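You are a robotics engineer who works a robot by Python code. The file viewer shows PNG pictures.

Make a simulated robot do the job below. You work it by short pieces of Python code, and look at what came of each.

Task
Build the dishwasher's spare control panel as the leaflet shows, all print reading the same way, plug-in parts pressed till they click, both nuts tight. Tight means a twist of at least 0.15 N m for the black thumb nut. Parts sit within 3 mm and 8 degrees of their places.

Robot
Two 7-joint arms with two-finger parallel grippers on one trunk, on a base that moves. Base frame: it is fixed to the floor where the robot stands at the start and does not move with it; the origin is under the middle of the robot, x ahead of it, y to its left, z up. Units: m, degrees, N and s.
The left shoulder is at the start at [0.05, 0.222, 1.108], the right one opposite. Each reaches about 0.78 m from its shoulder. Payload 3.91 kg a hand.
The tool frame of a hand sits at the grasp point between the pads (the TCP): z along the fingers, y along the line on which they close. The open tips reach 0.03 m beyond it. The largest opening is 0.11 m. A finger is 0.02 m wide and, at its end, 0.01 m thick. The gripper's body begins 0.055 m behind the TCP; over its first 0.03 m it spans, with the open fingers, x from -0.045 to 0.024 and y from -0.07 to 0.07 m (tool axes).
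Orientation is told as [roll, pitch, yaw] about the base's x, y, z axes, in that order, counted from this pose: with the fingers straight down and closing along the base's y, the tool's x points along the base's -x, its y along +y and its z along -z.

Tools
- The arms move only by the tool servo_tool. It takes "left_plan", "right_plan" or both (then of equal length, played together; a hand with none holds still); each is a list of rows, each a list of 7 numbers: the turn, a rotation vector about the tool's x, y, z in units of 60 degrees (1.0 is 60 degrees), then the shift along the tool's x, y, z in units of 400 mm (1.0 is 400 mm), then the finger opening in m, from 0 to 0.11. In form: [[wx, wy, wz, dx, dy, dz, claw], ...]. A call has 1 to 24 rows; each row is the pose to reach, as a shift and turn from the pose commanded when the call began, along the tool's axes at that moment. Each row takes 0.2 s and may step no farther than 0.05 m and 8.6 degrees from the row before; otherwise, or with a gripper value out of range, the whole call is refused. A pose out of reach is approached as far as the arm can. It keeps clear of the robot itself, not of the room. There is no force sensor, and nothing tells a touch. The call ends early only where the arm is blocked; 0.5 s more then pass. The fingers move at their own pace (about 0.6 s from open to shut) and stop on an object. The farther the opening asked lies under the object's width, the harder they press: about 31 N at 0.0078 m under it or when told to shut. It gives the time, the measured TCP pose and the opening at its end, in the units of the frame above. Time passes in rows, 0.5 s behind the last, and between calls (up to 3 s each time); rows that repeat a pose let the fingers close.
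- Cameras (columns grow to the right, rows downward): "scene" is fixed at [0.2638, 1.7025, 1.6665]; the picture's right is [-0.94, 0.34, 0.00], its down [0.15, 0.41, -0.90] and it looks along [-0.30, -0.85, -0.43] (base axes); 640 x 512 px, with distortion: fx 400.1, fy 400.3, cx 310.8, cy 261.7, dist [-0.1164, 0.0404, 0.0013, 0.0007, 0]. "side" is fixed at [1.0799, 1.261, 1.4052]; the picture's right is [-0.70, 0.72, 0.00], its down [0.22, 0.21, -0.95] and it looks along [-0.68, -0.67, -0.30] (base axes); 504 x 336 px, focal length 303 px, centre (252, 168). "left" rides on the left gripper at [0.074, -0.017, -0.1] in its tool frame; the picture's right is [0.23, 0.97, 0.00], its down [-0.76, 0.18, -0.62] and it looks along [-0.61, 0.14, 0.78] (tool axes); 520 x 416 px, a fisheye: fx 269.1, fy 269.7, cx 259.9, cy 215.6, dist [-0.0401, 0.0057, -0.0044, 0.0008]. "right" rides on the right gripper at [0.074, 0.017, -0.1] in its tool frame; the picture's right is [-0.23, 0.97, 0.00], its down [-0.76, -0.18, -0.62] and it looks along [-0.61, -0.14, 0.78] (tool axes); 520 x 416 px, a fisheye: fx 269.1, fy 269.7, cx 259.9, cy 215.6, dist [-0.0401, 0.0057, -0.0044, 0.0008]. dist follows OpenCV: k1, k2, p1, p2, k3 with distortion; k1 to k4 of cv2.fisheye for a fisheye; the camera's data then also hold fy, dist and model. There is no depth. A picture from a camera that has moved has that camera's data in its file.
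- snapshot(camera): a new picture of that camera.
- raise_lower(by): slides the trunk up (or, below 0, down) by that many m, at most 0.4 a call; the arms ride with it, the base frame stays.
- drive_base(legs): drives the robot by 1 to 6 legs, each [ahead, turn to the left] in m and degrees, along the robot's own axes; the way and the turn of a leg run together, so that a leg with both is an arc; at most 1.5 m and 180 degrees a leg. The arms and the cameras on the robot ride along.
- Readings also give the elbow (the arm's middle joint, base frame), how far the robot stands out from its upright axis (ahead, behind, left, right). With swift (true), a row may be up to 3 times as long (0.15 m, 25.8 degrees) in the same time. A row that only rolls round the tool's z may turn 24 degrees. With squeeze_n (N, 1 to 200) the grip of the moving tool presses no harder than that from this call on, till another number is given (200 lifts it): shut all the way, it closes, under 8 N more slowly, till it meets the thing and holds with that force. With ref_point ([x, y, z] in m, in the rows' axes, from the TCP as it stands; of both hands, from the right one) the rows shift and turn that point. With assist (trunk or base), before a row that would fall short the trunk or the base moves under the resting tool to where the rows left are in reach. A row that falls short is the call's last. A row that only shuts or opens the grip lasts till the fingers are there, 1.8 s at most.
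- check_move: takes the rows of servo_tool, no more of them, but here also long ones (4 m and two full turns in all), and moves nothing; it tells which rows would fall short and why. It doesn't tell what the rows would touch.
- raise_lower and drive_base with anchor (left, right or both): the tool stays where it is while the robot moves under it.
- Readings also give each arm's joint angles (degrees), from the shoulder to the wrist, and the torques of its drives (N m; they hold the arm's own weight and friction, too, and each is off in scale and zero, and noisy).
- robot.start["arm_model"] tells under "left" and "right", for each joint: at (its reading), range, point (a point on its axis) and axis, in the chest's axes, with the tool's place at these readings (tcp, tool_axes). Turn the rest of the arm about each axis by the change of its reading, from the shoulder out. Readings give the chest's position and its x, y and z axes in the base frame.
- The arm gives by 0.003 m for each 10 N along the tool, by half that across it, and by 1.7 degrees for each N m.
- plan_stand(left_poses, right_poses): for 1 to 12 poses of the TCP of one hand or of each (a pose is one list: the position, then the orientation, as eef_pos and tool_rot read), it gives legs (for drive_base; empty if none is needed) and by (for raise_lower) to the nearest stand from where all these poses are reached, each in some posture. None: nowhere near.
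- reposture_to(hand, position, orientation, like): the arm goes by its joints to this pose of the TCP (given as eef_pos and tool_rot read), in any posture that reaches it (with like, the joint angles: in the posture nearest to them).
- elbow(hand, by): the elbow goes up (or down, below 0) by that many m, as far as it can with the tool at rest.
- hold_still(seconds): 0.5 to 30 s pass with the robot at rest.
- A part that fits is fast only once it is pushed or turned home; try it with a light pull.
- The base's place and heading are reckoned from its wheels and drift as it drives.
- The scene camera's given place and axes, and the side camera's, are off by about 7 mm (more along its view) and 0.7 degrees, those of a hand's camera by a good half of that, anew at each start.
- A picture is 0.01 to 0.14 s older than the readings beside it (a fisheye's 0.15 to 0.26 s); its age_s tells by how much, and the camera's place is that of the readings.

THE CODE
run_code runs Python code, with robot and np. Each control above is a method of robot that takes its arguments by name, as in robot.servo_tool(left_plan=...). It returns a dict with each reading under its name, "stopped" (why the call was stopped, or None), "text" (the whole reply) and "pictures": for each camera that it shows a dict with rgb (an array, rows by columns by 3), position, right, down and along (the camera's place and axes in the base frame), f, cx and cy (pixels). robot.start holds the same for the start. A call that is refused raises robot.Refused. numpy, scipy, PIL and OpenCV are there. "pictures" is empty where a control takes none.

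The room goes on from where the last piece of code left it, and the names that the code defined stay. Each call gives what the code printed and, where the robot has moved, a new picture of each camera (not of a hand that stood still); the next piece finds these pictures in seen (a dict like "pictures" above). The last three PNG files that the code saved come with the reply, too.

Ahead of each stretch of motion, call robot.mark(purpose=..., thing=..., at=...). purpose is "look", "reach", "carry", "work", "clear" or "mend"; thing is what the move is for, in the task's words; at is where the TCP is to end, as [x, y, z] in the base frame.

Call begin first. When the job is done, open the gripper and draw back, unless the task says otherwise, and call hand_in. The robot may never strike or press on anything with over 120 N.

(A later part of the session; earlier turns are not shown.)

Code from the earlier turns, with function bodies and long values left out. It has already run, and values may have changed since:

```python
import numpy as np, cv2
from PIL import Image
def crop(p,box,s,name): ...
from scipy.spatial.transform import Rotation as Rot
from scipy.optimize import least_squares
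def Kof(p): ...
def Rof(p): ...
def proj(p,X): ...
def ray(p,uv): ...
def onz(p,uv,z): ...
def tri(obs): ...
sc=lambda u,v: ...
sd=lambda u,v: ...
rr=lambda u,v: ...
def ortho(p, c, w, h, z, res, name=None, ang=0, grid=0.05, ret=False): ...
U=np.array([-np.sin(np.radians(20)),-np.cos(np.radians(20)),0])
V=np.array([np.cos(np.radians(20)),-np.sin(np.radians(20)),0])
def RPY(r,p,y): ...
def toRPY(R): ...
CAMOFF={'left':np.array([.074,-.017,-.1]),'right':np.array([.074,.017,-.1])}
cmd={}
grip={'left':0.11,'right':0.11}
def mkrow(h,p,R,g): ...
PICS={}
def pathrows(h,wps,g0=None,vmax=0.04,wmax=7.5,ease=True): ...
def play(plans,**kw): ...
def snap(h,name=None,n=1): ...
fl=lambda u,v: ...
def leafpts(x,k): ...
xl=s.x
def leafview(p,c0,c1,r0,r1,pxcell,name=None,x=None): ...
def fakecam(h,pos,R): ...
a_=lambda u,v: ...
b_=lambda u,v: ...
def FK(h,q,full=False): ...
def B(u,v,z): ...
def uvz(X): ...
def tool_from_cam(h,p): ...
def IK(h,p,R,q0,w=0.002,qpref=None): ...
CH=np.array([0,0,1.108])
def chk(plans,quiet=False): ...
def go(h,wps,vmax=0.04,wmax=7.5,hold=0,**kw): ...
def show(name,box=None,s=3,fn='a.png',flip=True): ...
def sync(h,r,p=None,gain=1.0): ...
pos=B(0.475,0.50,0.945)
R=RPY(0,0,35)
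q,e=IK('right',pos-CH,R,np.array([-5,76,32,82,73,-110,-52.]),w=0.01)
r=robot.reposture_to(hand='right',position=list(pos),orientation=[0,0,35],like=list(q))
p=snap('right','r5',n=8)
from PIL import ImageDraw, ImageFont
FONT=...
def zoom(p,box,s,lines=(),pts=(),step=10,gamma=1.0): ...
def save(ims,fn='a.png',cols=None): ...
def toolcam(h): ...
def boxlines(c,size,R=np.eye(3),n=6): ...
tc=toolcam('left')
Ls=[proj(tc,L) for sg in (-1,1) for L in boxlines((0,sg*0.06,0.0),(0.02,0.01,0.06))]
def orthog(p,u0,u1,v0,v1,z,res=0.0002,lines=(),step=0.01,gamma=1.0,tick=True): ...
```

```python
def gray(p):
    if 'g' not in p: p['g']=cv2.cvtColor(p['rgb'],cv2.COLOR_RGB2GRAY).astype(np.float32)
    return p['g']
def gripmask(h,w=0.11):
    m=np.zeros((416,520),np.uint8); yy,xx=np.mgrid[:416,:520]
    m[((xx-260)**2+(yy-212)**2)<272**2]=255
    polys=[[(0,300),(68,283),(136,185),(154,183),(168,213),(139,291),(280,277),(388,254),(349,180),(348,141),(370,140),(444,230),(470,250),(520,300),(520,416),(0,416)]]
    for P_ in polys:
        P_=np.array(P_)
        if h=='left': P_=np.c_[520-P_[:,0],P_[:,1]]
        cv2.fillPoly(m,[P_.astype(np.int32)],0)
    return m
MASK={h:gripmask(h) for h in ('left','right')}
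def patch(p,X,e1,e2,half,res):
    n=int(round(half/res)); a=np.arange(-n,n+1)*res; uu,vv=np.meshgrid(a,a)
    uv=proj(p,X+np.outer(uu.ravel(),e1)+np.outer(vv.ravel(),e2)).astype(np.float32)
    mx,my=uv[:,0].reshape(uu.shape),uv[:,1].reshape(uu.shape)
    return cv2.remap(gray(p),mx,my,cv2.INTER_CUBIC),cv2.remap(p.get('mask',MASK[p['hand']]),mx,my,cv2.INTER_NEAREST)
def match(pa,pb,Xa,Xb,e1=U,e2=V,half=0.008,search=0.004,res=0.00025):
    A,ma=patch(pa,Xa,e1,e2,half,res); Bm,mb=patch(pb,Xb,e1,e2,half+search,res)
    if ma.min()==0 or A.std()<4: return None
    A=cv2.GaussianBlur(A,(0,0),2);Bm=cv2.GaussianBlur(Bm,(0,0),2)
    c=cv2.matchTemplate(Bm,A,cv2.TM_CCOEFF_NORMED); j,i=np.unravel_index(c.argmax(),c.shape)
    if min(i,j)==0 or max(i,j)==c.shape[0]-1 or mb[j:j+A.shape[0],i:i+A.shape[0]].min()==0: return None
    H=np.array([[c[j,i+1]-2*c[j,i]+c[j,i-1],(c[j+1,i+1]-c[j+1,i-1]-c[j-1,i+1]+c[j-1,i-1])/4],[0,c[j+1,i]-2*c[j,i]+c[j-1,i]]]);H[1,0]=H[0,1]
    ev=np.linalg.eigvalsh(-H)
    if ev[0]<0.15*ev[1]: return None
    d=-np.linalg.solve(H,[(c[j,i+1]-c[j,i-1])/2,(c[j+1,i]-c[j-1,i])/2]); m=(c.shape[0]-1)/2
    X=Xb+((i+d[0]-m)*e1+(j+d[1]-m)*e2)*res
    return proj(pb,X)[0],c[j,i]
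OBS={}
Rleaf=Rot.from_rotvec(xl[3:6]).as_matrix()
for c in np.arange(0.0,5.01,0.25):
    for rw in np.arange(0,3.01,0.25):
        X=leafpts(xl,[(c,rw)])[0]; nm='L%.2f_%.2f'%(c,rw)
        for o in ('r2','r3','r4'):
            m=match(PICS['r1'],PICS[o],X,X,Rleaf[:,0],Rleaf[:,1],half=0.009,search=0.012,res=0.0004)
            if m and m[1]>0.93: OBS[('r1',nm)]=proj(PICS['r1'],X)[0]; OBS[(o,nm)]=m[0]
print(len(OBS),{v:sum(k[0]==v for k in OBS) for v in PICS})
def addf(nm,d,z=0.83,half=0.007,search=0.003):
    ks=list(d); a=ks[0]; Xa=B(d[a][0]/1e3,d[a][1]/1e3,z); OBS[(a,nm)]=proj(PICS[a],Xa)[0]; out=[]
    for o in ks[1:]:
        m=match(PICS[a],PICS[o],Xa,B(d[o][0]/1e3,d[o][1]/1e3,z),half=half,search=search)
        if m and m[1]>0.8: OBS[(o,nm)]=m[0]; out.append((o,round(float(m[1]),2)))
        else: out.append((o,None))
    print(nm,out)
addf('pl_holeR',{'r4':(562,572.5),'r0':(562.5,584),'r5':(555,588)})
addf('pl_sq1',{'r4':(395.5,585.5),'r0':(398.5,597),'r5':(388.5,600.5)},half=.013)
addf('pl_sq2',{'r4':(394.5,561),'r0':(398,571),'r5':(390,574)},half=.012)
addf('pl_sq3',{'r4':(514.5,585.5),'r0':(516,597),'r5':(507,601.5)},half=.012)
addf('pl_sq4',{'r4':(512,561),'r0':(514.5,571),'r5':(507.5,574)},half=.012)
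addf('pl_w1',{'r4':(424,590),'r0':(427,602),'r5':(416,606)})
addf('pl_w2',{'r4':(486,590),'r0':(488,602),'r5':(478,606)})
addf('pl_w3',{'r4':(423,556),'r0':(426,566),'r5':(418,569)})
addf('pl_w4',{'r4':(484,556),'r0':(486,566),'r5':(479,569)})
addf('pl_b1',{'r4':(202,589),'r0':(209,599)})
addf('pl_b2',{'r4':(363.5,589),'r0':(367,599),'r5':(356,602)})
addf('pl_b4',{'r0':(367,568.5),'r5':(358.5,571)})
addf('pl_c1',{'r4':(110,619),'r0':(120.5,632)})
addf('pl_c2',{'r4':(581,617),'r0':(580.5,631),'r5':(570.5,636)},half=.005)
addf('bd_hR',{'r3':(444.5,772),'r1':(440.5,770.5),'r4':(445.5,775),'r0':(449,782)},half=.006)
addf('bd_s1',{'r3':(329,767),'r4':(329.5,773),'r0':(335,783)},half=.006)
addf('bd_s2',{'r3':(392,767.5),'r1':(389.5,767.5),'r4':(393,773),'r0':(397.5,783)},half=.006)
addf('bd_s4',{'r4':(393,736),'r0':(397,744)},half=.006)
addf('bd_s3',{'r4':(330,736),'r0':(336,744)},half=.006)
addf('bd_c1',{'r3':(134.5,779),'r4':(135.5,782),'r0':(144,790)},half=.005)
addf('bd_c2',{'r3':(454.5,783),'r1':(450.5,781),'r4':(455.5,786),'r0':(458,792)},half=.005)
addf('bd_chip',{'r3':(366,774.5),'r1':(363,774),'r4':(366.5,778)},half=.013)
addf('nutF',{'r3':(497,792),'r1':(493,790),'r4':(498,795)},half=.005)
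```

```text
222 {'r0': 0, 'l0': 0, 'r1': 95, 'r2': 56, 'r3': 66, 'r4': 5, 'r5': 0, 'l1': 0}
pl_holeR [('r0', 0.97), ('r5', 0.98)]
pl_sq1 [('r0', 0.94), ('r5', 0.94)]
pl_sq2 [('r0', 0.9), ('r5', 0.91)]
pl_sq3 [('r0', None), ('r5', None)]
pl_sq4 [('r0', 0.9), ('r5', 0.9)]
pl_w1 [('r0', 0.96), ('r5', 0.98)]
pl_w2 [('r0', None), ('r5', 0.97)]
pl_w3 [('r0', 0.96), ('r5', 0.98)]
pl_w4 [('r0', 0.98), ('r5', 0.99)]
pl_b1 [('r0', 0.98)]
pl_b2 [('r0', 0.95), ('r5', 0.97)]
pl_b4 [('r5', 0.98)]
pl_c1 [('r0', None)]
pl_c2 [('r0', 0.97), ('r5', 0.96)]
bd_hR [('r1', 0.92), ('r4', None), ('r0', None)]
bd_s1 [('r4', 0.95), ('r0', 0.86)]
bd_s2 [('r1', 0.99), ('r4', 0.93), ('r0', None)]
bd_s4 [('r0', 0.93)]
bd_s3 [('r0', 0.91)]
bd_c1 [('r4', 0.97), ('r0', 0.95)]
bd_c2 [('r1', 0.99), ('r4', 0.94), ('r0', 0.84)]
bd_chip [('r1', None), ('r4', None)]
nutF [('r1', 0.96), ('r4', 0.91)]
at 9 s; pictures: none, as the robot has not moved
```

```python
# nominal mount (as used by the simulator's given data), symmetric
def nomR(h):
    s=1 if h=='right' else -1
    al=np.array([-0.6081,-s*0.1405,0.7813]); al/=np.linalg.norm(al)
    rt=np.array([-s*0.2274,0.9738,0.0]); rt[2]=-(rt[:2]@al[:2])/al[2]; rt/=np.linalg.norm(rt)
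    return np.array([rt,np.cross(al,rt),al])
CAMR={h:nomR(h) for h in ('left','right')}
print(CAMR['right'])
for n,p_ in PICS.items():
    if 'raw' not in p_:
        p_['raw']={k:np.array(p_[k]) for k in ('position','right','down','along')}
    p_['tool']=tool_from_cam(p_['hand'],p_['raw'])
HE={h:np.zeros(6) for h in ('left','right')}   # shift in tool axes, rotvec in tool axes
def camfrom(h,pos,R,he=None,base=None):
    he=HE[h] if he is None else he
    q=dict(base) if base is not None else {k:PICS[h[0]+'0'][k] for k in ('f','fy','cx','cy','dist','model')}
    M=CAMR[h]@Rot.from_rotvec(he[3:]).as_matrix().T@R.T
    q['position']=pos+R@(CAMOFF[h]+he[:3]); q['right'],q['down'],q['along']=M
    return q
FING={'right':[((0.01,-0.055),(151.8,187.3)),((-0.01,-0.055),(164.3,213)),((0.01,0.055),(351.2,145.2)),((-0.01,0.055),(353,178))]}
from scipy.sparse import lil_matrix
def BA(views,OBS,usefing=True,h='right',sp=0.0008,sr=np.radians(0.12),verbose=True):
    names=sorted({k[1] for k in OBS if k[0] in views}); names=[n for n in names if sum((v,n) in OBS for v in views)>=2]
    ni={n:i for i,n in enumerate(names)}
    X0=np.array([tri([(PICS[v],OBS[(v,n)]) for v in views if (v,n) in OBS])[0] for n in names])
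    per={v:(np.array([ni[n] for n in names if (v,n) in OBS]),np.array([OBS[(v,n)] for n in names if (v,n) in OBS])) for v in views}
    nv=len(views); o=8+6*nv
    def cams(x):
        out={}
        for i,v in enumerate(views):
            d=x[8+6*i:14+6*i]; pos,R=PICS[v]['tool']
            out[v]=(pos+d[:3],Rot.from_rotvec(d[3:]).as_matrix()@R)
        return out
    def f(x):
        X=x[o:].reshape(-1,3); C=cams(x); res=[]
        for v in views:
            if len(per[v][0]): res.append(((proj(camfrom(h,*C[v],he=x[:6]),X[per[v][0]])-per[v][1])/0.3).ravel())
        d=x[8:o].reshape(-1,6); res+=[(d[:,:3]/sp).ravel(),(d[:,3:]/sr).ravel(),x[:3]/0.006,x[3:6]/np.radians(0.5),[x[6]/0.004,x[7]/0.001]]
        if usefing:
            tcam=camfrom(h,np.zeros(3),np.eye(3),he=x[:6])
            res.append(((proj(tcam,[(a+np.sign(a)*x[7],b,0.03+x[6]) for (a,b),uv in FING[h]])-[uv for _,uv in FING[h]])/0.4).ravel())
        return np.concatenate(res)
    x0=np.r_[HE[h],0,0,np.zeros(6*nv),X0.ravel()]; m=len(f(x0))
    Sp=lil_matrix((m,len(x0)),dtype=int); k=0
    for i,v in enumerate(views):
        for j in per[v][0]:
            Sp[k:k+2,:6]=1;Sp[k:k+2,8+6*i:14+6*i]=1;Sp[k:k+2,o+3*j:o+3*j+3]=1;k+=2
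    Sp[k:,:o]=1
    from scipy.optimize._numdiff import approx_derivative,group_columns
    grp=group_columns(Sp); x=x0.copy()
    for it in range(12):
        r_=f(x); J=approx_derivative(f,x,method='2-point',abs_step=1e-7,sparsity=(Sp,grp)).toarray()
        w=np.ones(m); 
        if it>2: w[:k]=1/np.sqrt(1+(r_[:k]/2)**2)
        Jw=J*w[:,None]; H=Jw.T@Jw; dx=-np.linalg.solve(H+1e-3*np.eye(len(x)),Jw.T@(r_*w)); x+=dx
    sd_=np.sqrt(np.diag(np.linalg.inv(H+1e-3*np.eye(len(x)))))[:8]; r_=f(x)
    if verbose:
        print('shift mm',x[:3]*1e3,'rot deg',np.degrees(x[3:6]),'tip dz, dw',x[6:8]*1e3,'\n sd',sd_[:3]*1e3,np.degrees(sd_[3:6]),sd_[6:]*1e3,'med px',np.median(abs(r_[:k]))*.3)
        for i,v in enumerate(views): d=x[8+6*i:14+6*i]; print('  ',v,(d[:3]*1e3).round(1),np.degrees(d[3:]).round(2))
        if usefing: print('  finger res px',r_[-2*len(FING[h]):]*.4)
    return x[:8],cams(x),dict(zip(names,x[o:].reshape(-1,3)))
views=['r0','r1','r2','r3','r4','r5']
he,C,PT=BA(views,OBS,False)
he,C,PT=BA(views,OBS,True)
for n in PT:
    if n[0]!='L': print(n,uvz(PT[n])*1e3)
```

```text
[[-0.2274  0.9738 -0.0019]
 [-0.7606 -0.1788 -0.6241]
 [-0.6081 -0.1405  0.7813]]
shift mm [-3.5097  2.7088  3.9982] rot deg [-0.3035 -0.141  -0.3417] tip dz, dw [0. 0.] 
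 sd [1.2221 1.7266 1.6385] [0.1832 0.1969 0.1413] [4. 1.] med px 0.04019929413807688
   r0 [-0.7 -0.  -0.2] [-0.    0.04  0.02]
   r1 [-1.3 -1.3  0.1] [-0.16  0.1   0.19]
   r2 [1.1 0.  0.6] [ 0.06  0.02 -0.05]
   r3 [-1.   0.5 -1.1] [ 0.08 -0.06 -0.13]
   r4 [1.7 0.4 0.4] [-0.04 -0.04  0.04]
   r5 [0.2 0.3 0.2] [ 0.05 -0.03 -0.09]
shift mm [-3.6557  3.631   4.1747] rot deg [-0.196  -0.1146 -0.3929] tip dz, dw [-5.0936 -0.3393] 
 sd [0.396  0.378  1.4387] [0.1354 0.1689 0.0849] [1.3753 0.1271] med px 0.03970110846728404
   r0 [-0.8  0.1 -0.1] [0.02 0.05 0.01]
   r1 [-1.3 -1.2 -0. ] [-0.16  0.11  0.2 ]
   r2 [1.2 0.1 0.4] [ 0.05  0.02 -0.03]
   r3 [-1.1  0.5 -1.1] [ 0.09 -0.06 -0.14]
   r4 [1.5 0.4 0.5] [-0.04 -0.05  0.02]
   r5 [0.5 0.1 0.3] [ 0.04 -0.05 -0.1 ]
  finger res px [-0.4266 -0.2385  0.5505  0.3785  0.0783  0.3744 -0.1543 -0.503 ]
bd_c1 [138.2896 777.0586 837.7353]
bd_c2 [443.0787 782.3627 837.5694]
bd_hR [435.4134 773.4472 834.6179]
bd_s1 [323.7479 764.9377 840.9375]
bd_s2 [382.796  765.9738 840.7002]
bd_s3 [324.2615 729.7859 843.0855]
bd_s4 [382.8128 730.5865 842.5338]
nutF [483.8463 791.2267 837.3115]
pl_b1 [202.111  593.1313 835.8786]
pl_b2 [356.995  594.0124 836.5972]
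pl_b4 [357.2461 564.7055 833.9945]
pl_c2 [559.3664 621.2474 841.3348]
pl_holeR [547.1555 579.9369 836.1744]
pl_sq1 [387.6906 591.1408 836.7359]
pl_sq2 [387.5    567.639  834.3605]
pl_sq4 [500.2547 568.4905 834.9746]
pl_w1 [414.8334 595.5648 836.9162]
pl_w2 [473.616  595.9042 837.2164]
pl_w3 [415.0565 563.1103 834.3494]
pl_w4 [473.8476 563.5445 834.2859]
at 9 s; pictures: none, as the robot has not moved
```

```python
HE['right']=he[:6].copy(); TIP=0.03+he[6]
def setcam(p,pos,R):
    q=camfrom(p['hand'],pos,R)
    for k in ('position','right','down','along'): p[k]=q[k]
    p['pose']=(pos,R)
for v in views: setcam(PICS[v],*C[v])
def snap(h,name=None,n=6):
    p=dict(robot.snapshot(camera=h)['pictures'][h]); acc=p['rgb'].astype(float)
    for i in range(n-1): acc+=robot.snapshot(camera=h)['pictures'][h]['rgb']
    p['rgb']=(acc/n+.5).astype(np.uint8); p['hand']=h
    p['cmd']=(cmd[h][0].copy(),cmd[h][1].copy()); p['raw']={k:np.array(p[k]) for k in ('position','right','down','along')}
    p['tool']=tool_from_cam(h,p['raw']); setcam(p,*p['tool']); p['w']=grip[h]
    if name: PICS[name]=p
    return p
save([zoom('r5',(150,65,310,165),7,gamma=.7)],'a.png')
save([zoom('r0',(95,112,215,162),10,gamma=.7)],'b.png')
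save([zoom('r4',(315,40,490,185),7,gamma=.9)],'c.png')
```

```text
at 9 s; pictures: a.png, b.png, c.png
```

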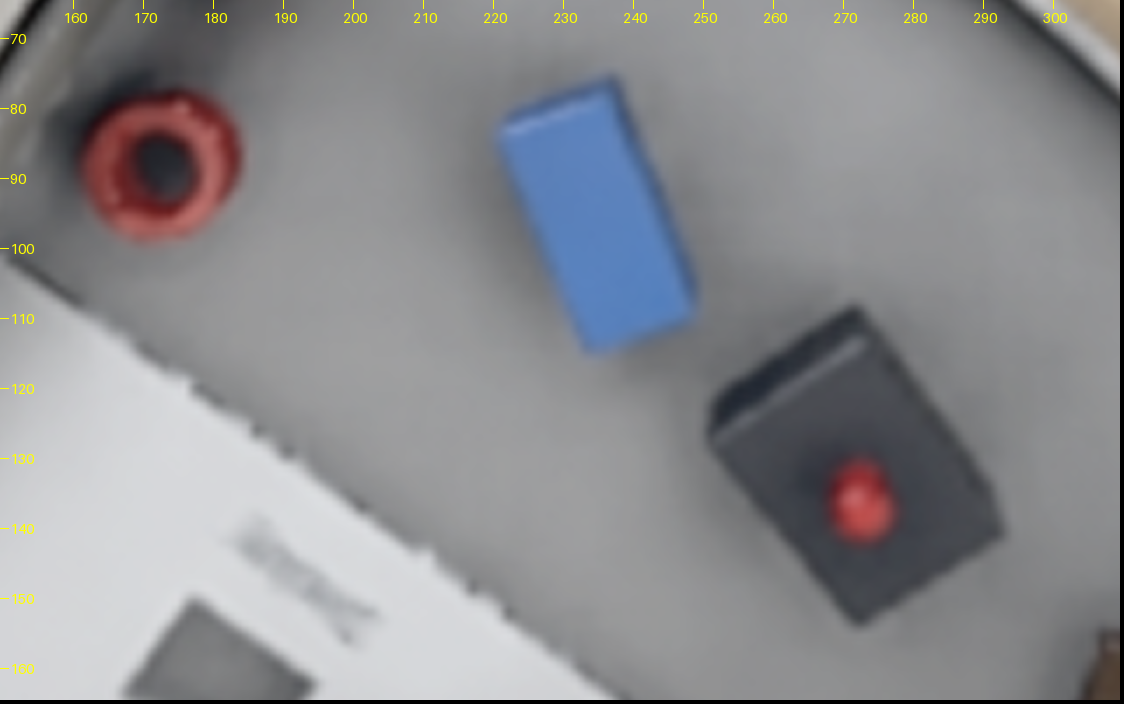

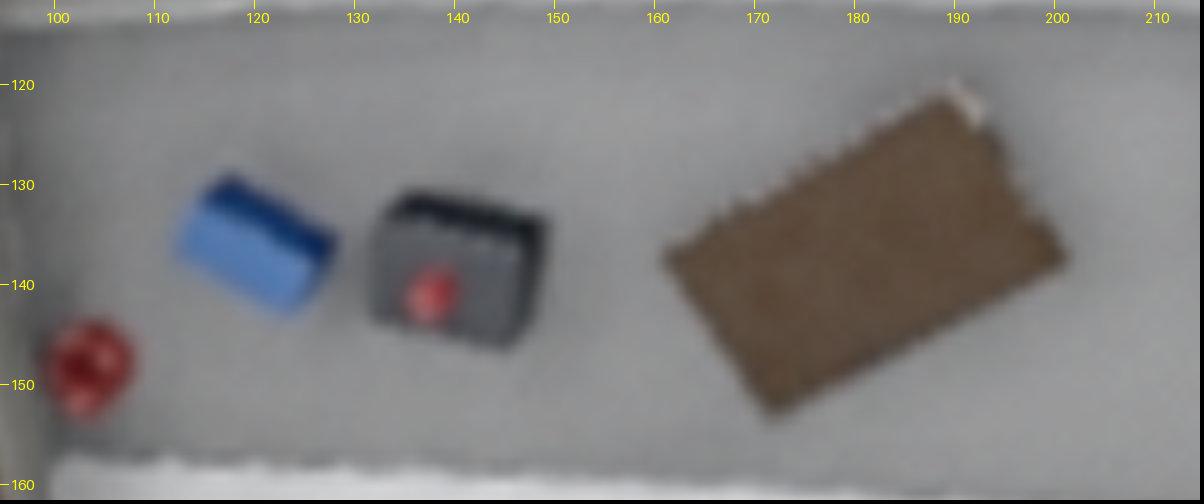

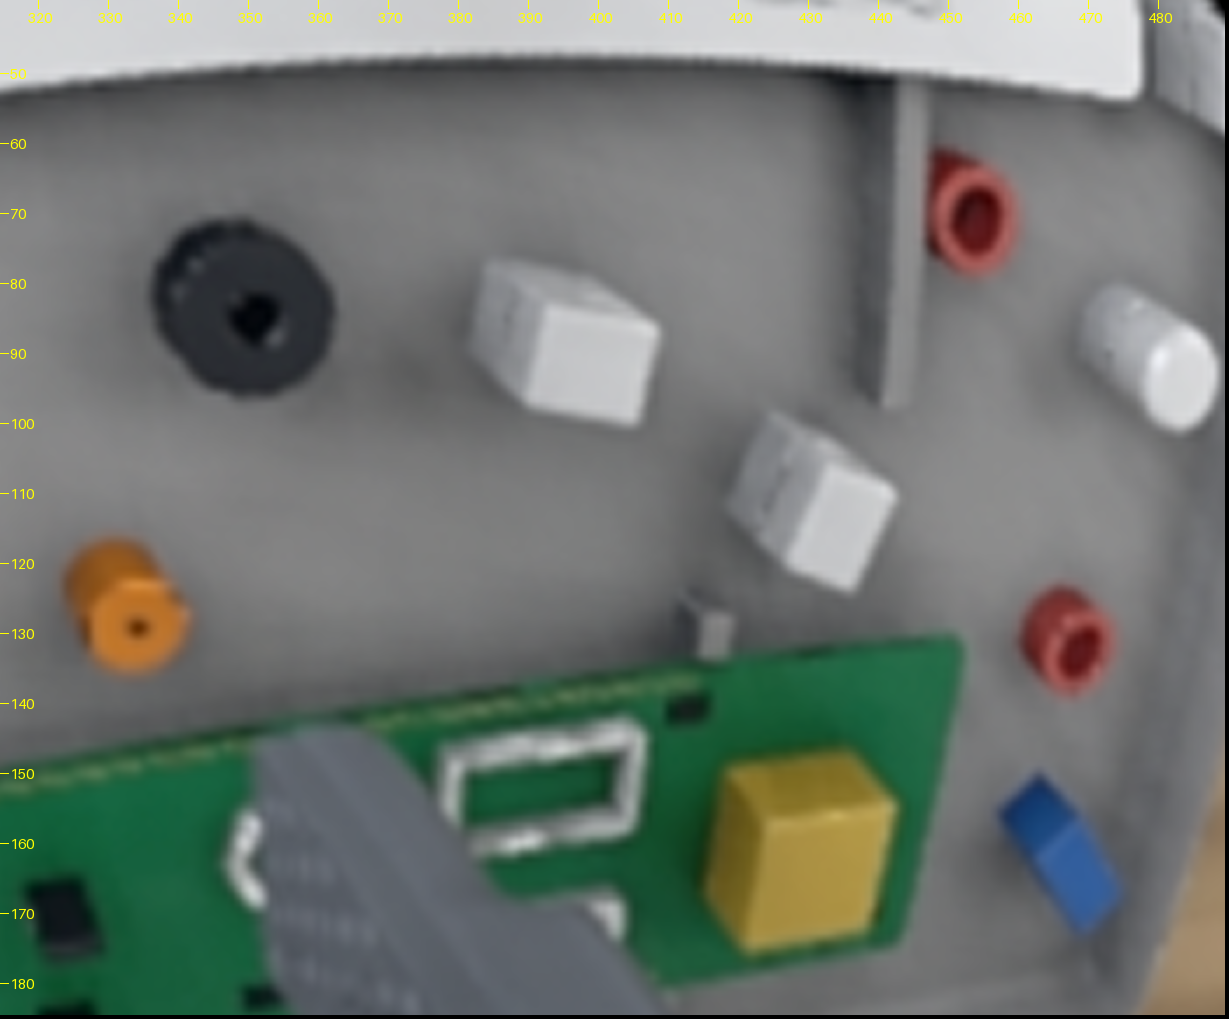

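```python
BR=np.c_[U,V,[0,0,1]]
def Rz(a): return Rot.from_euler('z',a,degrees=True).as_matrix()
def boxpt(b,s):  # b: u,v,z0,psi,L,W,H (mm/deg); s: (+-1,+-1,0/1)
    s=np.atleast_2d(np.array(s,float))
    return ((np.c_[s[:,0]*b[4]/2,s[:,1]*b[5]/2,s[:,2]*b[6]]@Rz(b[3]).T+b[:3])/1e3)@BR.T
def fitbox(obs,b0,fix={},name=''):
    b0=np.array(b0,float)
    def f(b):
        r_=[(proj(PICS[v],boxpt(b,s))[0]-uv) for v,s,uv in obs]
        return np.r_[np.ravel(r_),[(b[k]-val)*30 for k,val in fix.items()],(b-b0)*0.003]
    s=least_squares(f,b0); sd_=0.4*np.sqrt(np.diag(np.linalg.inv(s.jac.T@s.jac)))
    print(name,'u,v,z0,psi,L,W,H',s.x.round(1),'top',round(s.x[2]+s.x[6],1),'sd',sd_.round(1),'maxres',abs(s.fun[:2*len(obs)]).max().round(1)); return s.x
def boxL(b): return boxlines(boxpt(b,(0,0,.5))[0],np.array(b[4:7])/1e3,BR@Rz(b[3]))
PART={}
PART['switch']=fitbox([('r5',(1,1,1),(250.8,127.5)),('r5',(1,-1,1),(273.8,112.5)),('r5',(-1,-1,1),(293,140.7)),('r5',(-1,1,1),(272.3,154)),
 ('r5',(1,1,0),(251.3,121.8)),('r5',(1,-1,0),(271.8,107.8)),('r5',(-1,-1,0),(291,133.5)),
 ('r0',(1,-1,1),(131.3,135)),('r0',(-1,-1,1),(146.5,137.5)),('r0',(-1,1,1),(145.5,146.7)),('r0',(1,1,1),(131.5,143.8)),('r0',(1,-1,0),(135.5,130.5)),('r0',(-1,-1,0),(149.3,133.3))],[470,500,825,-10,30,24,16],name='switch')
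PART['relayA']=fitbox([('r5',(1,1,1),(220.7,83)),('r5',(1,-1,1),(236.5,77)),('r5',(-1,-1,1),(249,109.8)),('r5',(-1,1,1),(233.8,115.6)),('r5',(1,-1,0),(237.5,74.8)),
 ('r0',(1,-1,1),(114.5,131.8)),('r0',(-1,-1,1),(125.8,138.3)),('r0',(-1,1,1),(123.8,143.7)),('r0',(1,1,1),(112,137)),('r0',(1,-1,0),(117.6,128.7)),('r0',(-1,-1,0),(128.6,135.2))],[515,500,825,-25,28,12,15],name='relayA')
PART['window']=fitbox([('r0',(1,-1,1),(160.8,137)),('r0',(-1,-1,1),(190,120.5)),('r0',(-1,1,1),(201.8,137.5)),('r0',(1,1,1),(171.8,154)),
 ('r5',(1,1,1),(296.8,192.3)),('r5',(1,-1,1),(306.7,155.3)),('r5',(-1,1,1),(357.5,202))],[395,495,825,30,60,35,3],fix={6:3},name='window')
save([zoom('r5',(150,65,370,215),5,[proj(PICS['r5'],L) for k in PART for L in boxL(PART[k])],gamma=.7)],'a.png')
save([zoom('r0',(215,195,345,275),9,gamma=.9)],'b.png')
save([zoom('l1',(0,110,110,230),9,gamma=1)],'c.png')
```

```text
switch u,v,z0,psi,L,W,H [460.7 492.8 828.7 -11.6  28.3  20.5  15.5] top 844.2 sd [0.2 0.2 0.6 0.4 0.2 0.2 0.6] maxres 1.5
relayA u,v,z0,psi,L,W,H [502.1 489.1 828.4 -29.1  27.8  12.5  13.5] top 841.9 sd [0.1 0.2 0.9 0.5 0.3 0.3 1. ] maxres 0.5
window u,v,z0,psi,L,W,H [384.2 488.7 830.1  32.7  64.3  38.5   3. ] top 833.1 sd [0.3 0.2 0.5 0.3 0.4 0.4 0. ] maxres 0.9
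at 9 s; pictures: a.png, b.png, c.png
```

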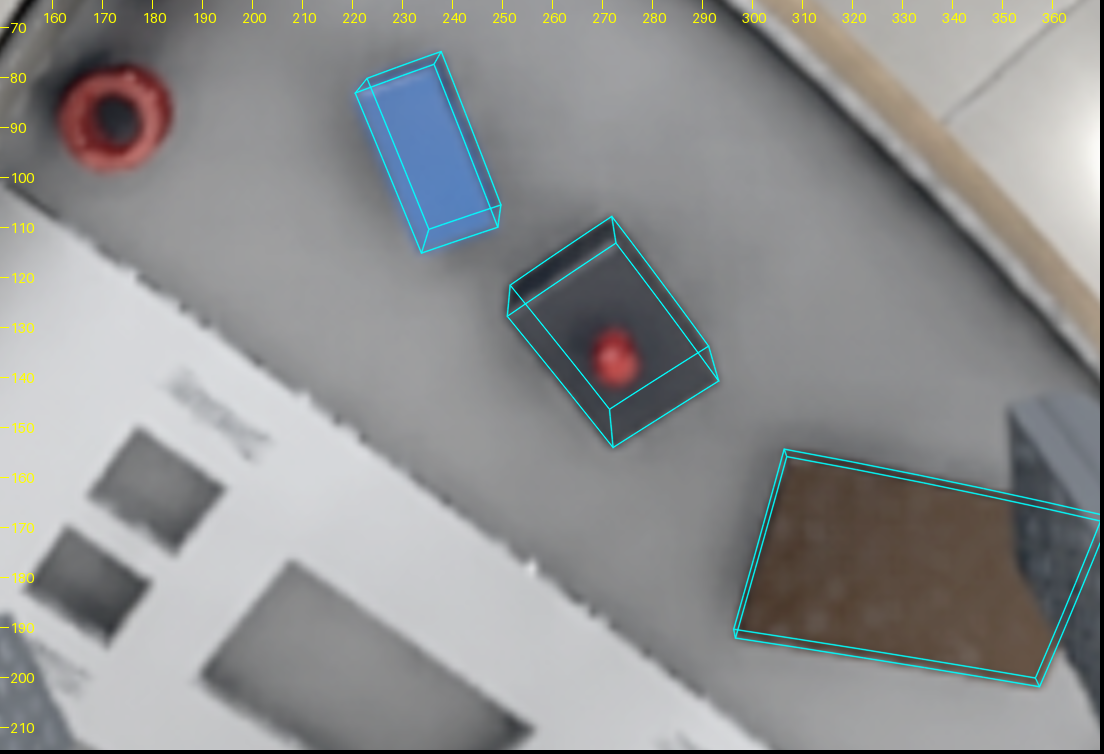

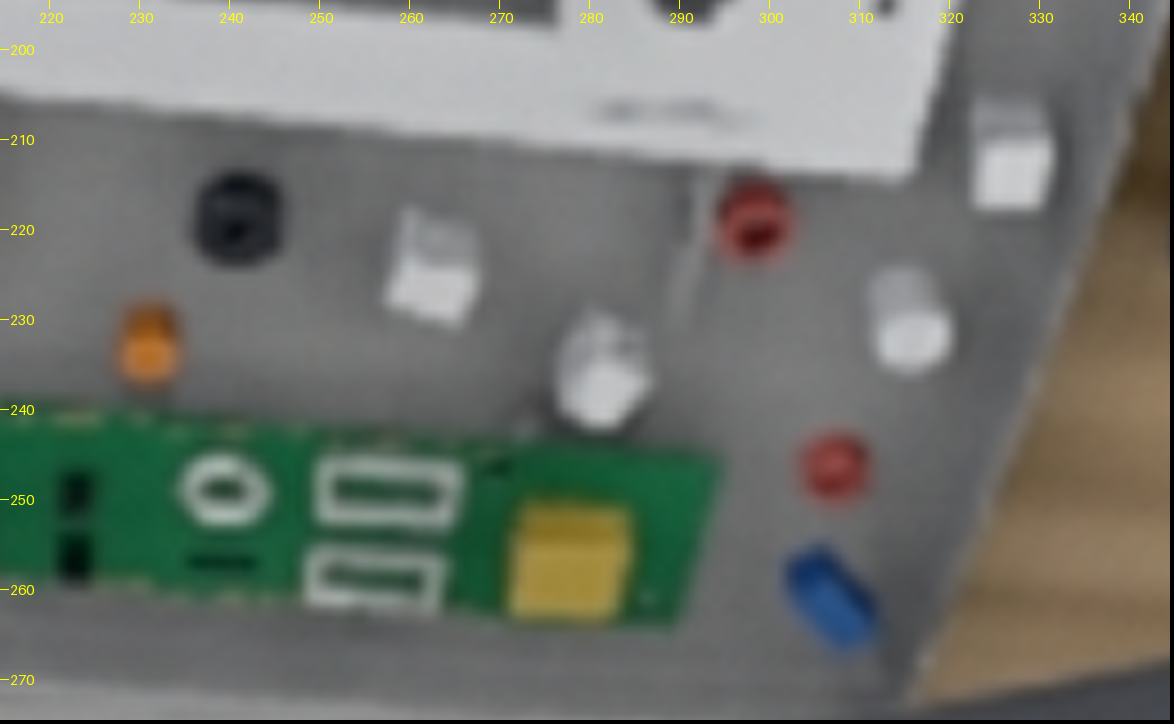

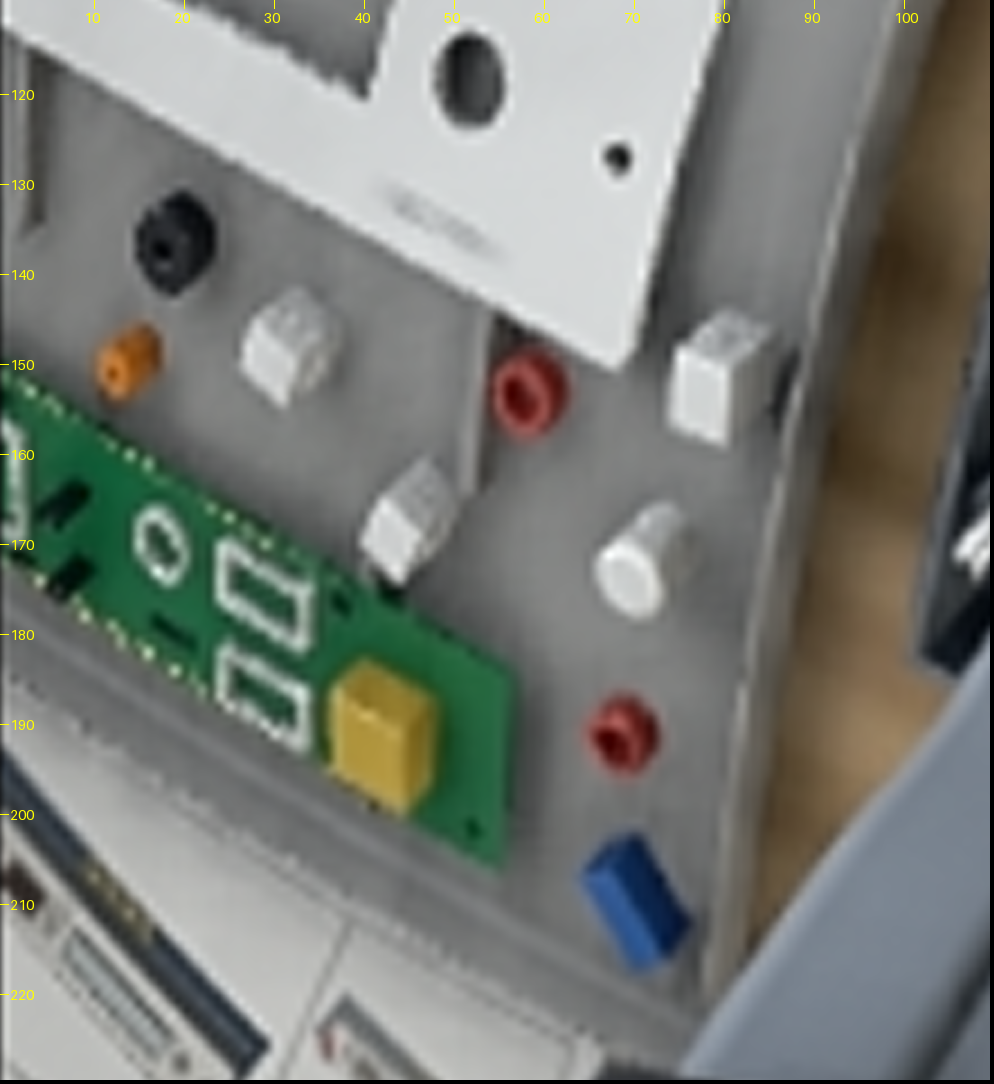

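```python
def T3(**k):
    X,e=tri([(PICS[v],uv) for v,uv in k.items()]); return X
com=[(PT['bd_c1'],(55.5,206.3)),(PT['pl_b1'],(40.5,120.7)),(T3(r4=(477.5,54),r0=(315.5,215)),(68.5,151)),(T3(r4=(452,130.3),r0=(295,245.5)),(57,185)),(T3(r4=(334.3,129.2),r0=(231,234)),(12.3,150.8)),(T3(r4=(350.5,84.5),r0=(240.7,220)),(17.5,137))]
for X,_ in com: print(uvz(X)*1e3)
FING['left']=[((0.01,-0.055),(166,145)),((-0.01,-0.055),(165.5,177)),((0.01,0.055),(362.8,186)),((-0.01,0.055),(350.5,211.5))]
def f(x):
    pos,R=PICS['l1']['tool']; c=camfrom('left',pos+x[6:9],R,he=x[:6]); t=camfrom('left',np.zeros(3),np.eye(3),he=x[:6])
    return np.r_[((proj(c,[a for a,b in com])-[b for a,b in com])/0.8).ravel(),((proj(t,[(a*.966,b,TIP) for (a,b),_ in FING['left']])-[uv for _,uv in FING['left']])/0.6).ravel(),x[:3]/.005,x[3:6]/np.radians(.4),x[6:9]/.001]
s=least_squares(f,np.zeros(9),x_scale=.001); print(s.x[:3]*1e3,np.degrees(s.x[3:6]),s.x[6:]*1e3,s.fun.round(1))
HE['left']=s.x[:6]; setcam(PICS['l1'],PICS['l1']['tool'][0]+s.x[6:9],PICS['l1']['tool'][1])
save([orthog('l1',-0.48,0.10,0.40,0.70,0.835,0.0004,step=.02,gamma=.7)],'a.png')
save([zoom('l1',(235,195,365,295),9,gamma=.6)],'b.png')
save([zoom('r0',(335,170,505,250),8,gamma=.6)],'c.png')
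```

```text
[138.2896 777.0586 837.7353]
[202.111  593.1313 835.8786]
[117.7634 620.0262 841.6664]
[139.4337 713.2992 837.5083]
[281.4558 695.5033 838.554 ]
[264.2904 652.1548 841.4226]
[-2.5368 -2.0992  1.3415] [0.0624 0.0168 0.3434] [-0.0712 -0.2077 -0.0161] [-0.   0.1  0.4 -0.1 -0.3  0.5 -0.7 -1.1  0.6  0.3 -0.3  0.2  0.8  0.6 -0.8 -0.5  0.6 -0.5 -0.6  0.5 -0.5 -0.4  0.3  0.2  0.   0.9 -0.1 -0.2 -0. ]
at 9 s; pictures: a.png, b.png, c.png
```

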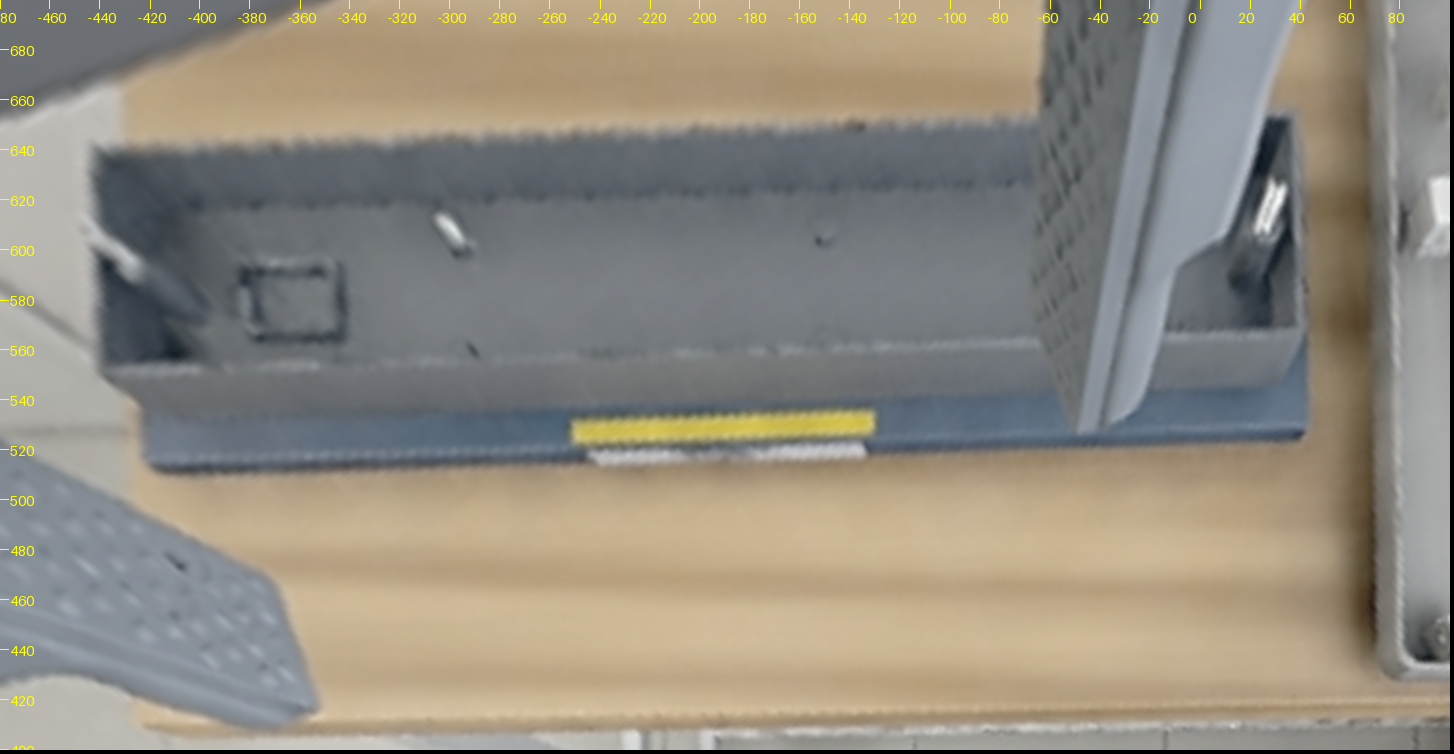

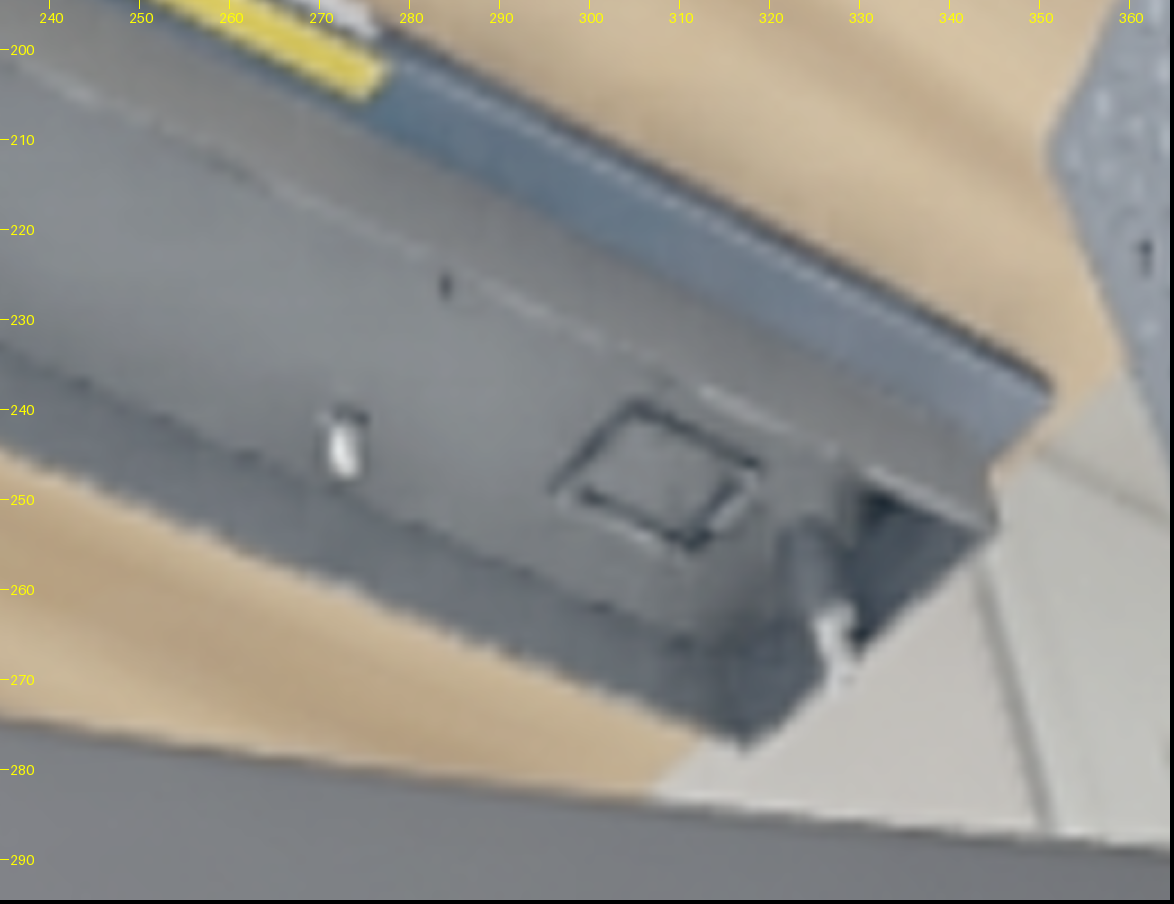

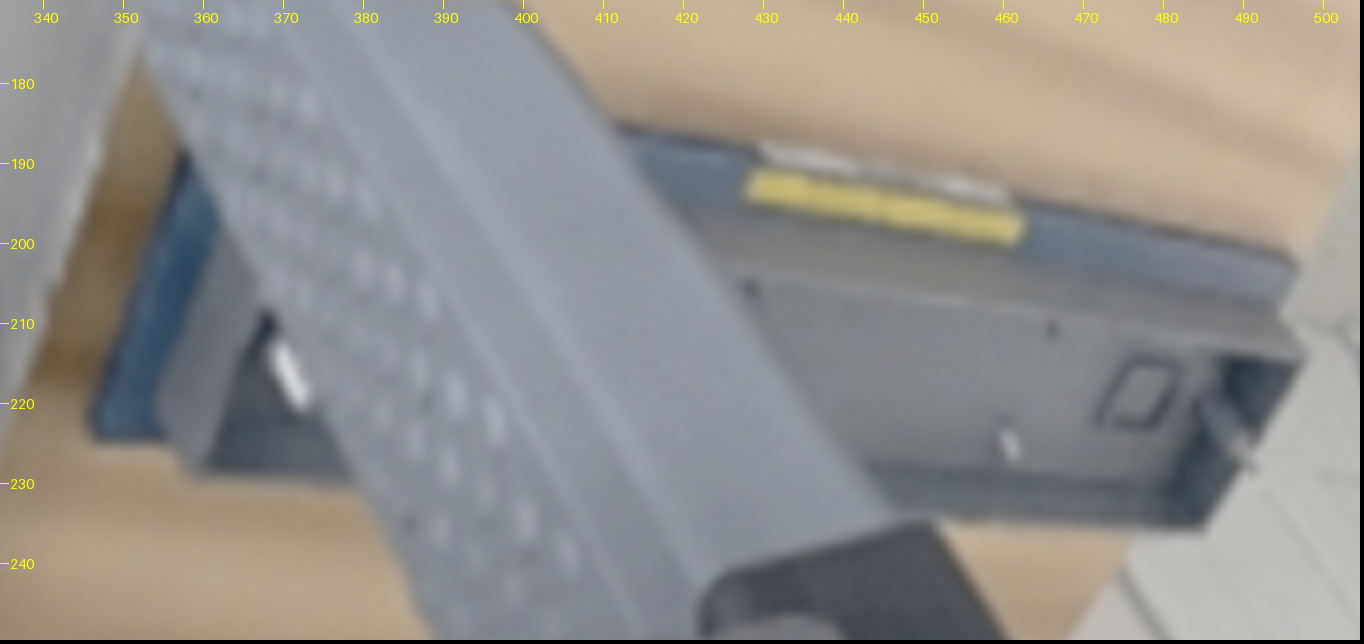

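```python
from scipy.ndimage import map_coordinates, gaussian_filter1d
def tipPose(u,v,z,psi,pitch=0):
    R=RPY(0,pitch,psi-20); return B(u/1e3,v/1e3,z/1e3)-R@np.array([0,0,TIP]),R
def tipOf(pos,R): return uvz(pos+R@np.array([0,0,TIP]))*1e3
def seg(a,b,n=None,trim=0.12):
    n=n or max(3,min(25,int(np.linalg.norm(a-b)/0.0012)))
    return a+np.linspace(trim,1-trim,n)[:,None]*(b-a)
def boxedges(b,campos,which='sil',n=10):
    """visible edges: 'sil' silhouette, 'top' top face, 'all'"""
    c=(uvz(campos)*1e3-b[:3])@Rz(b[3]); vis={(0,1):c[0]>b[4]/2,(0,-1):c[0]<-b[4]/2,(1,1):c[1]>b[5]/2,(1,-1):c[1]<-b[5]/2}
    E=[]
    for (ax,s),vi in vis.items():
        ends=[[0,0],[0,0]]
        for k,t in enumerate((-1,1)): ends[k][ax]=s;ends[k][1-ax]=t
        if which in('top','all','siltop') or not vi: E.append((ends[0]+[1],ends[1]+[1]))
        if vi and which in('sil','all','siltop'): E.append((ends[0]+[0],ends[1]+[0]))
    if which!='top':
        for sx in(-1,1):
            for sy in(-1,1):
                k=int(vis[(0,sx)])+int(vis[(1,sy)])
                if k==1 or (k==2 and which=='all'): E.append(([sx,sy,0],[sx,sy,1]))
    return E
def boxmodel(E,n=10): return lambda b:[seg(boxpt(b,a)[0],boxpt(b,c)[0],n) for a,c in E]
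def edgefit(items,x0,free,ranges=(3,2,1.5,1.2),minw=6,prior=None,verbose=True):
    """items: list of (pic, model(x)->list of polylines or (polyline,polarity))"""
    x=np.array(x0,float); free=list(free)
    def P_(x): return [[proj(p,L[0] if isinstance(L,tuple) else L) for L in m(x)] for p,m in items]
    for rg in ranges:
        meas=[]
        for (p,m),Ls in zip(items,P_(x)):
            img=p['rgb'].astype(np.float32); pol=[L[1] if isinstance(L,tuple) else None for L in m(x)]
            for L,po in zip(Ls,pol):
                t=np.gradient(L,axis=0); t/=np.maximum(np.linalg.norm(t,axis=1),1e-9)[:,None]; nn=np.c_[-t[:,1],t[:,0]]
                s_=np.arange(-rg-1,rg+1.01,0.2); Q=L[:,None]+nn[:,None]*s_[None,:,None]
                pr=np.stack([map_coordinates(img[...,c],[Q[...,1],Q[...,0]],order=1,mode='nearest') for c in range(3)],-1)
                g=gaussian_filter1d(pr,2.5,axis=1,order=1)/0.2
                g=np.linalg.norm(g,axis=2)/np.sqrt(3) if po is None else np.maximum(g@np.array(po,float),0)
                gi=g[:,5:-5]; k=gi.argmax(1); ok=(k>0)&(k<gi.shape[1]-1); k+=5; ii=np.arange(len(L))
                a,b,c=g[ii,k-1],g[ii,k],g[ii,k+1]; off=s_[k]+0.2*0.5*(a-c)/np.minimum(a-2*b+c,-1e-6)
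                w=ok*(b>minw)*np.minimum(b/15,1)
                if 'mask' in p: w=w*(p['mask'][np.clip(L[:,1].round().astype(int),0,415),np.clip(L[:,0].round().astype(int),0,519)]>0)
                meas.append((L+nn*np.where(ok,off,0)[:,None],nn,w))
        Qm=np.vstack([m[0] for m in meas]);N=np.vstack([m[1] for m in meas]);Wt=np.concatenate([m[2] for m in meas])
        def f(y):
            xx=x.copy(); xx[free]=y; L=np.vstack([l for Ls in P_(xx) for l in Ls])
            r_=((L-Qm)*N).sum(1)*Wt
            return np.r_[r_,[(xx[k]-v)/sg*0.3 for k,(v,sg) in (prior or {}).items()],(y-np.array(x0,float)[free])*0.01]
        s=least_squares(f,x[free],loss='soft_l1',f_scale=0.3,diff_step=None); x[free]=s.x
    if verbose: print('fit',x.round(2),'n',int((Wt>0).sum()),'/',len(Wt),'rms',np.sqrt((s.fun[:len(Wt)][Wt>0]**2).mean()).round(2))
    return x
def overlay(p,Ls,s=8,margin=18,gamma=0.8,box=None):
    p=PICS[p] if isinstance(p,str) else p
    uv=[proj(p,L[0] if isinstance(L,tuple) else L) for L in Ls]; A=np.vstack(uv)
    box=box or (A[:,0].min()-margin,A[:,1].min()-margin,A[:,0].max()+margin,A[:,1].max()+margin)
    return zoom(p,box,s,uv,gamma=gamma)
b=PART['switch']
it=[(PICS[v],boxmodel(boxedges(b,PICS[v]['position'],'sil'))) for v in('r5','r0')]
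b=edgefit(it,b,range(7)); PART['switch']=b
robot.mark(purpose='reach',thing='switch',at=list(tipPose(b[0],b[1],835,0)[0]))
pos,R=tipPose(b[0],b[1],865,b[3]+90)
r=go('right',[(pos,R,0.04)])
p=snap('right','r6'); print(tipOf(*p['tool']),toRPY(p['tool'][1]),r['right_joint angles'])
m=boxmodel(boxedges(b,p['position'],'sil')); b2=edgefit([(p,m)],b,[0,1,3])
save([overlay(p,m(b2),margin=45)],'a.png')
```

```text
fit [460.57 493.07 828.   -11.85  28.83  21.11  15.92] n 120 / 120 rms 0.17
right t 10.8 cmd [ 0.3058 -0.6014  0.8899] [ 0.   0.  58.1] err mm [ 1.5  0.9 -0.7] rot [0.1, 0.1, 58.4] w 0.04
[458.0816 493.9108 865.1476] [-0.0567  0.2821 58.3847] [-19.0, 72.0, 34.3, 85.2, 71.3, -102.3, -73.4]
fit [458.67 492.97 828.   -11.27  28.83  21.11  15.92] n 59 / 60 rms 0.48
at 11 s; pictures: scene, right, side, a.png
```

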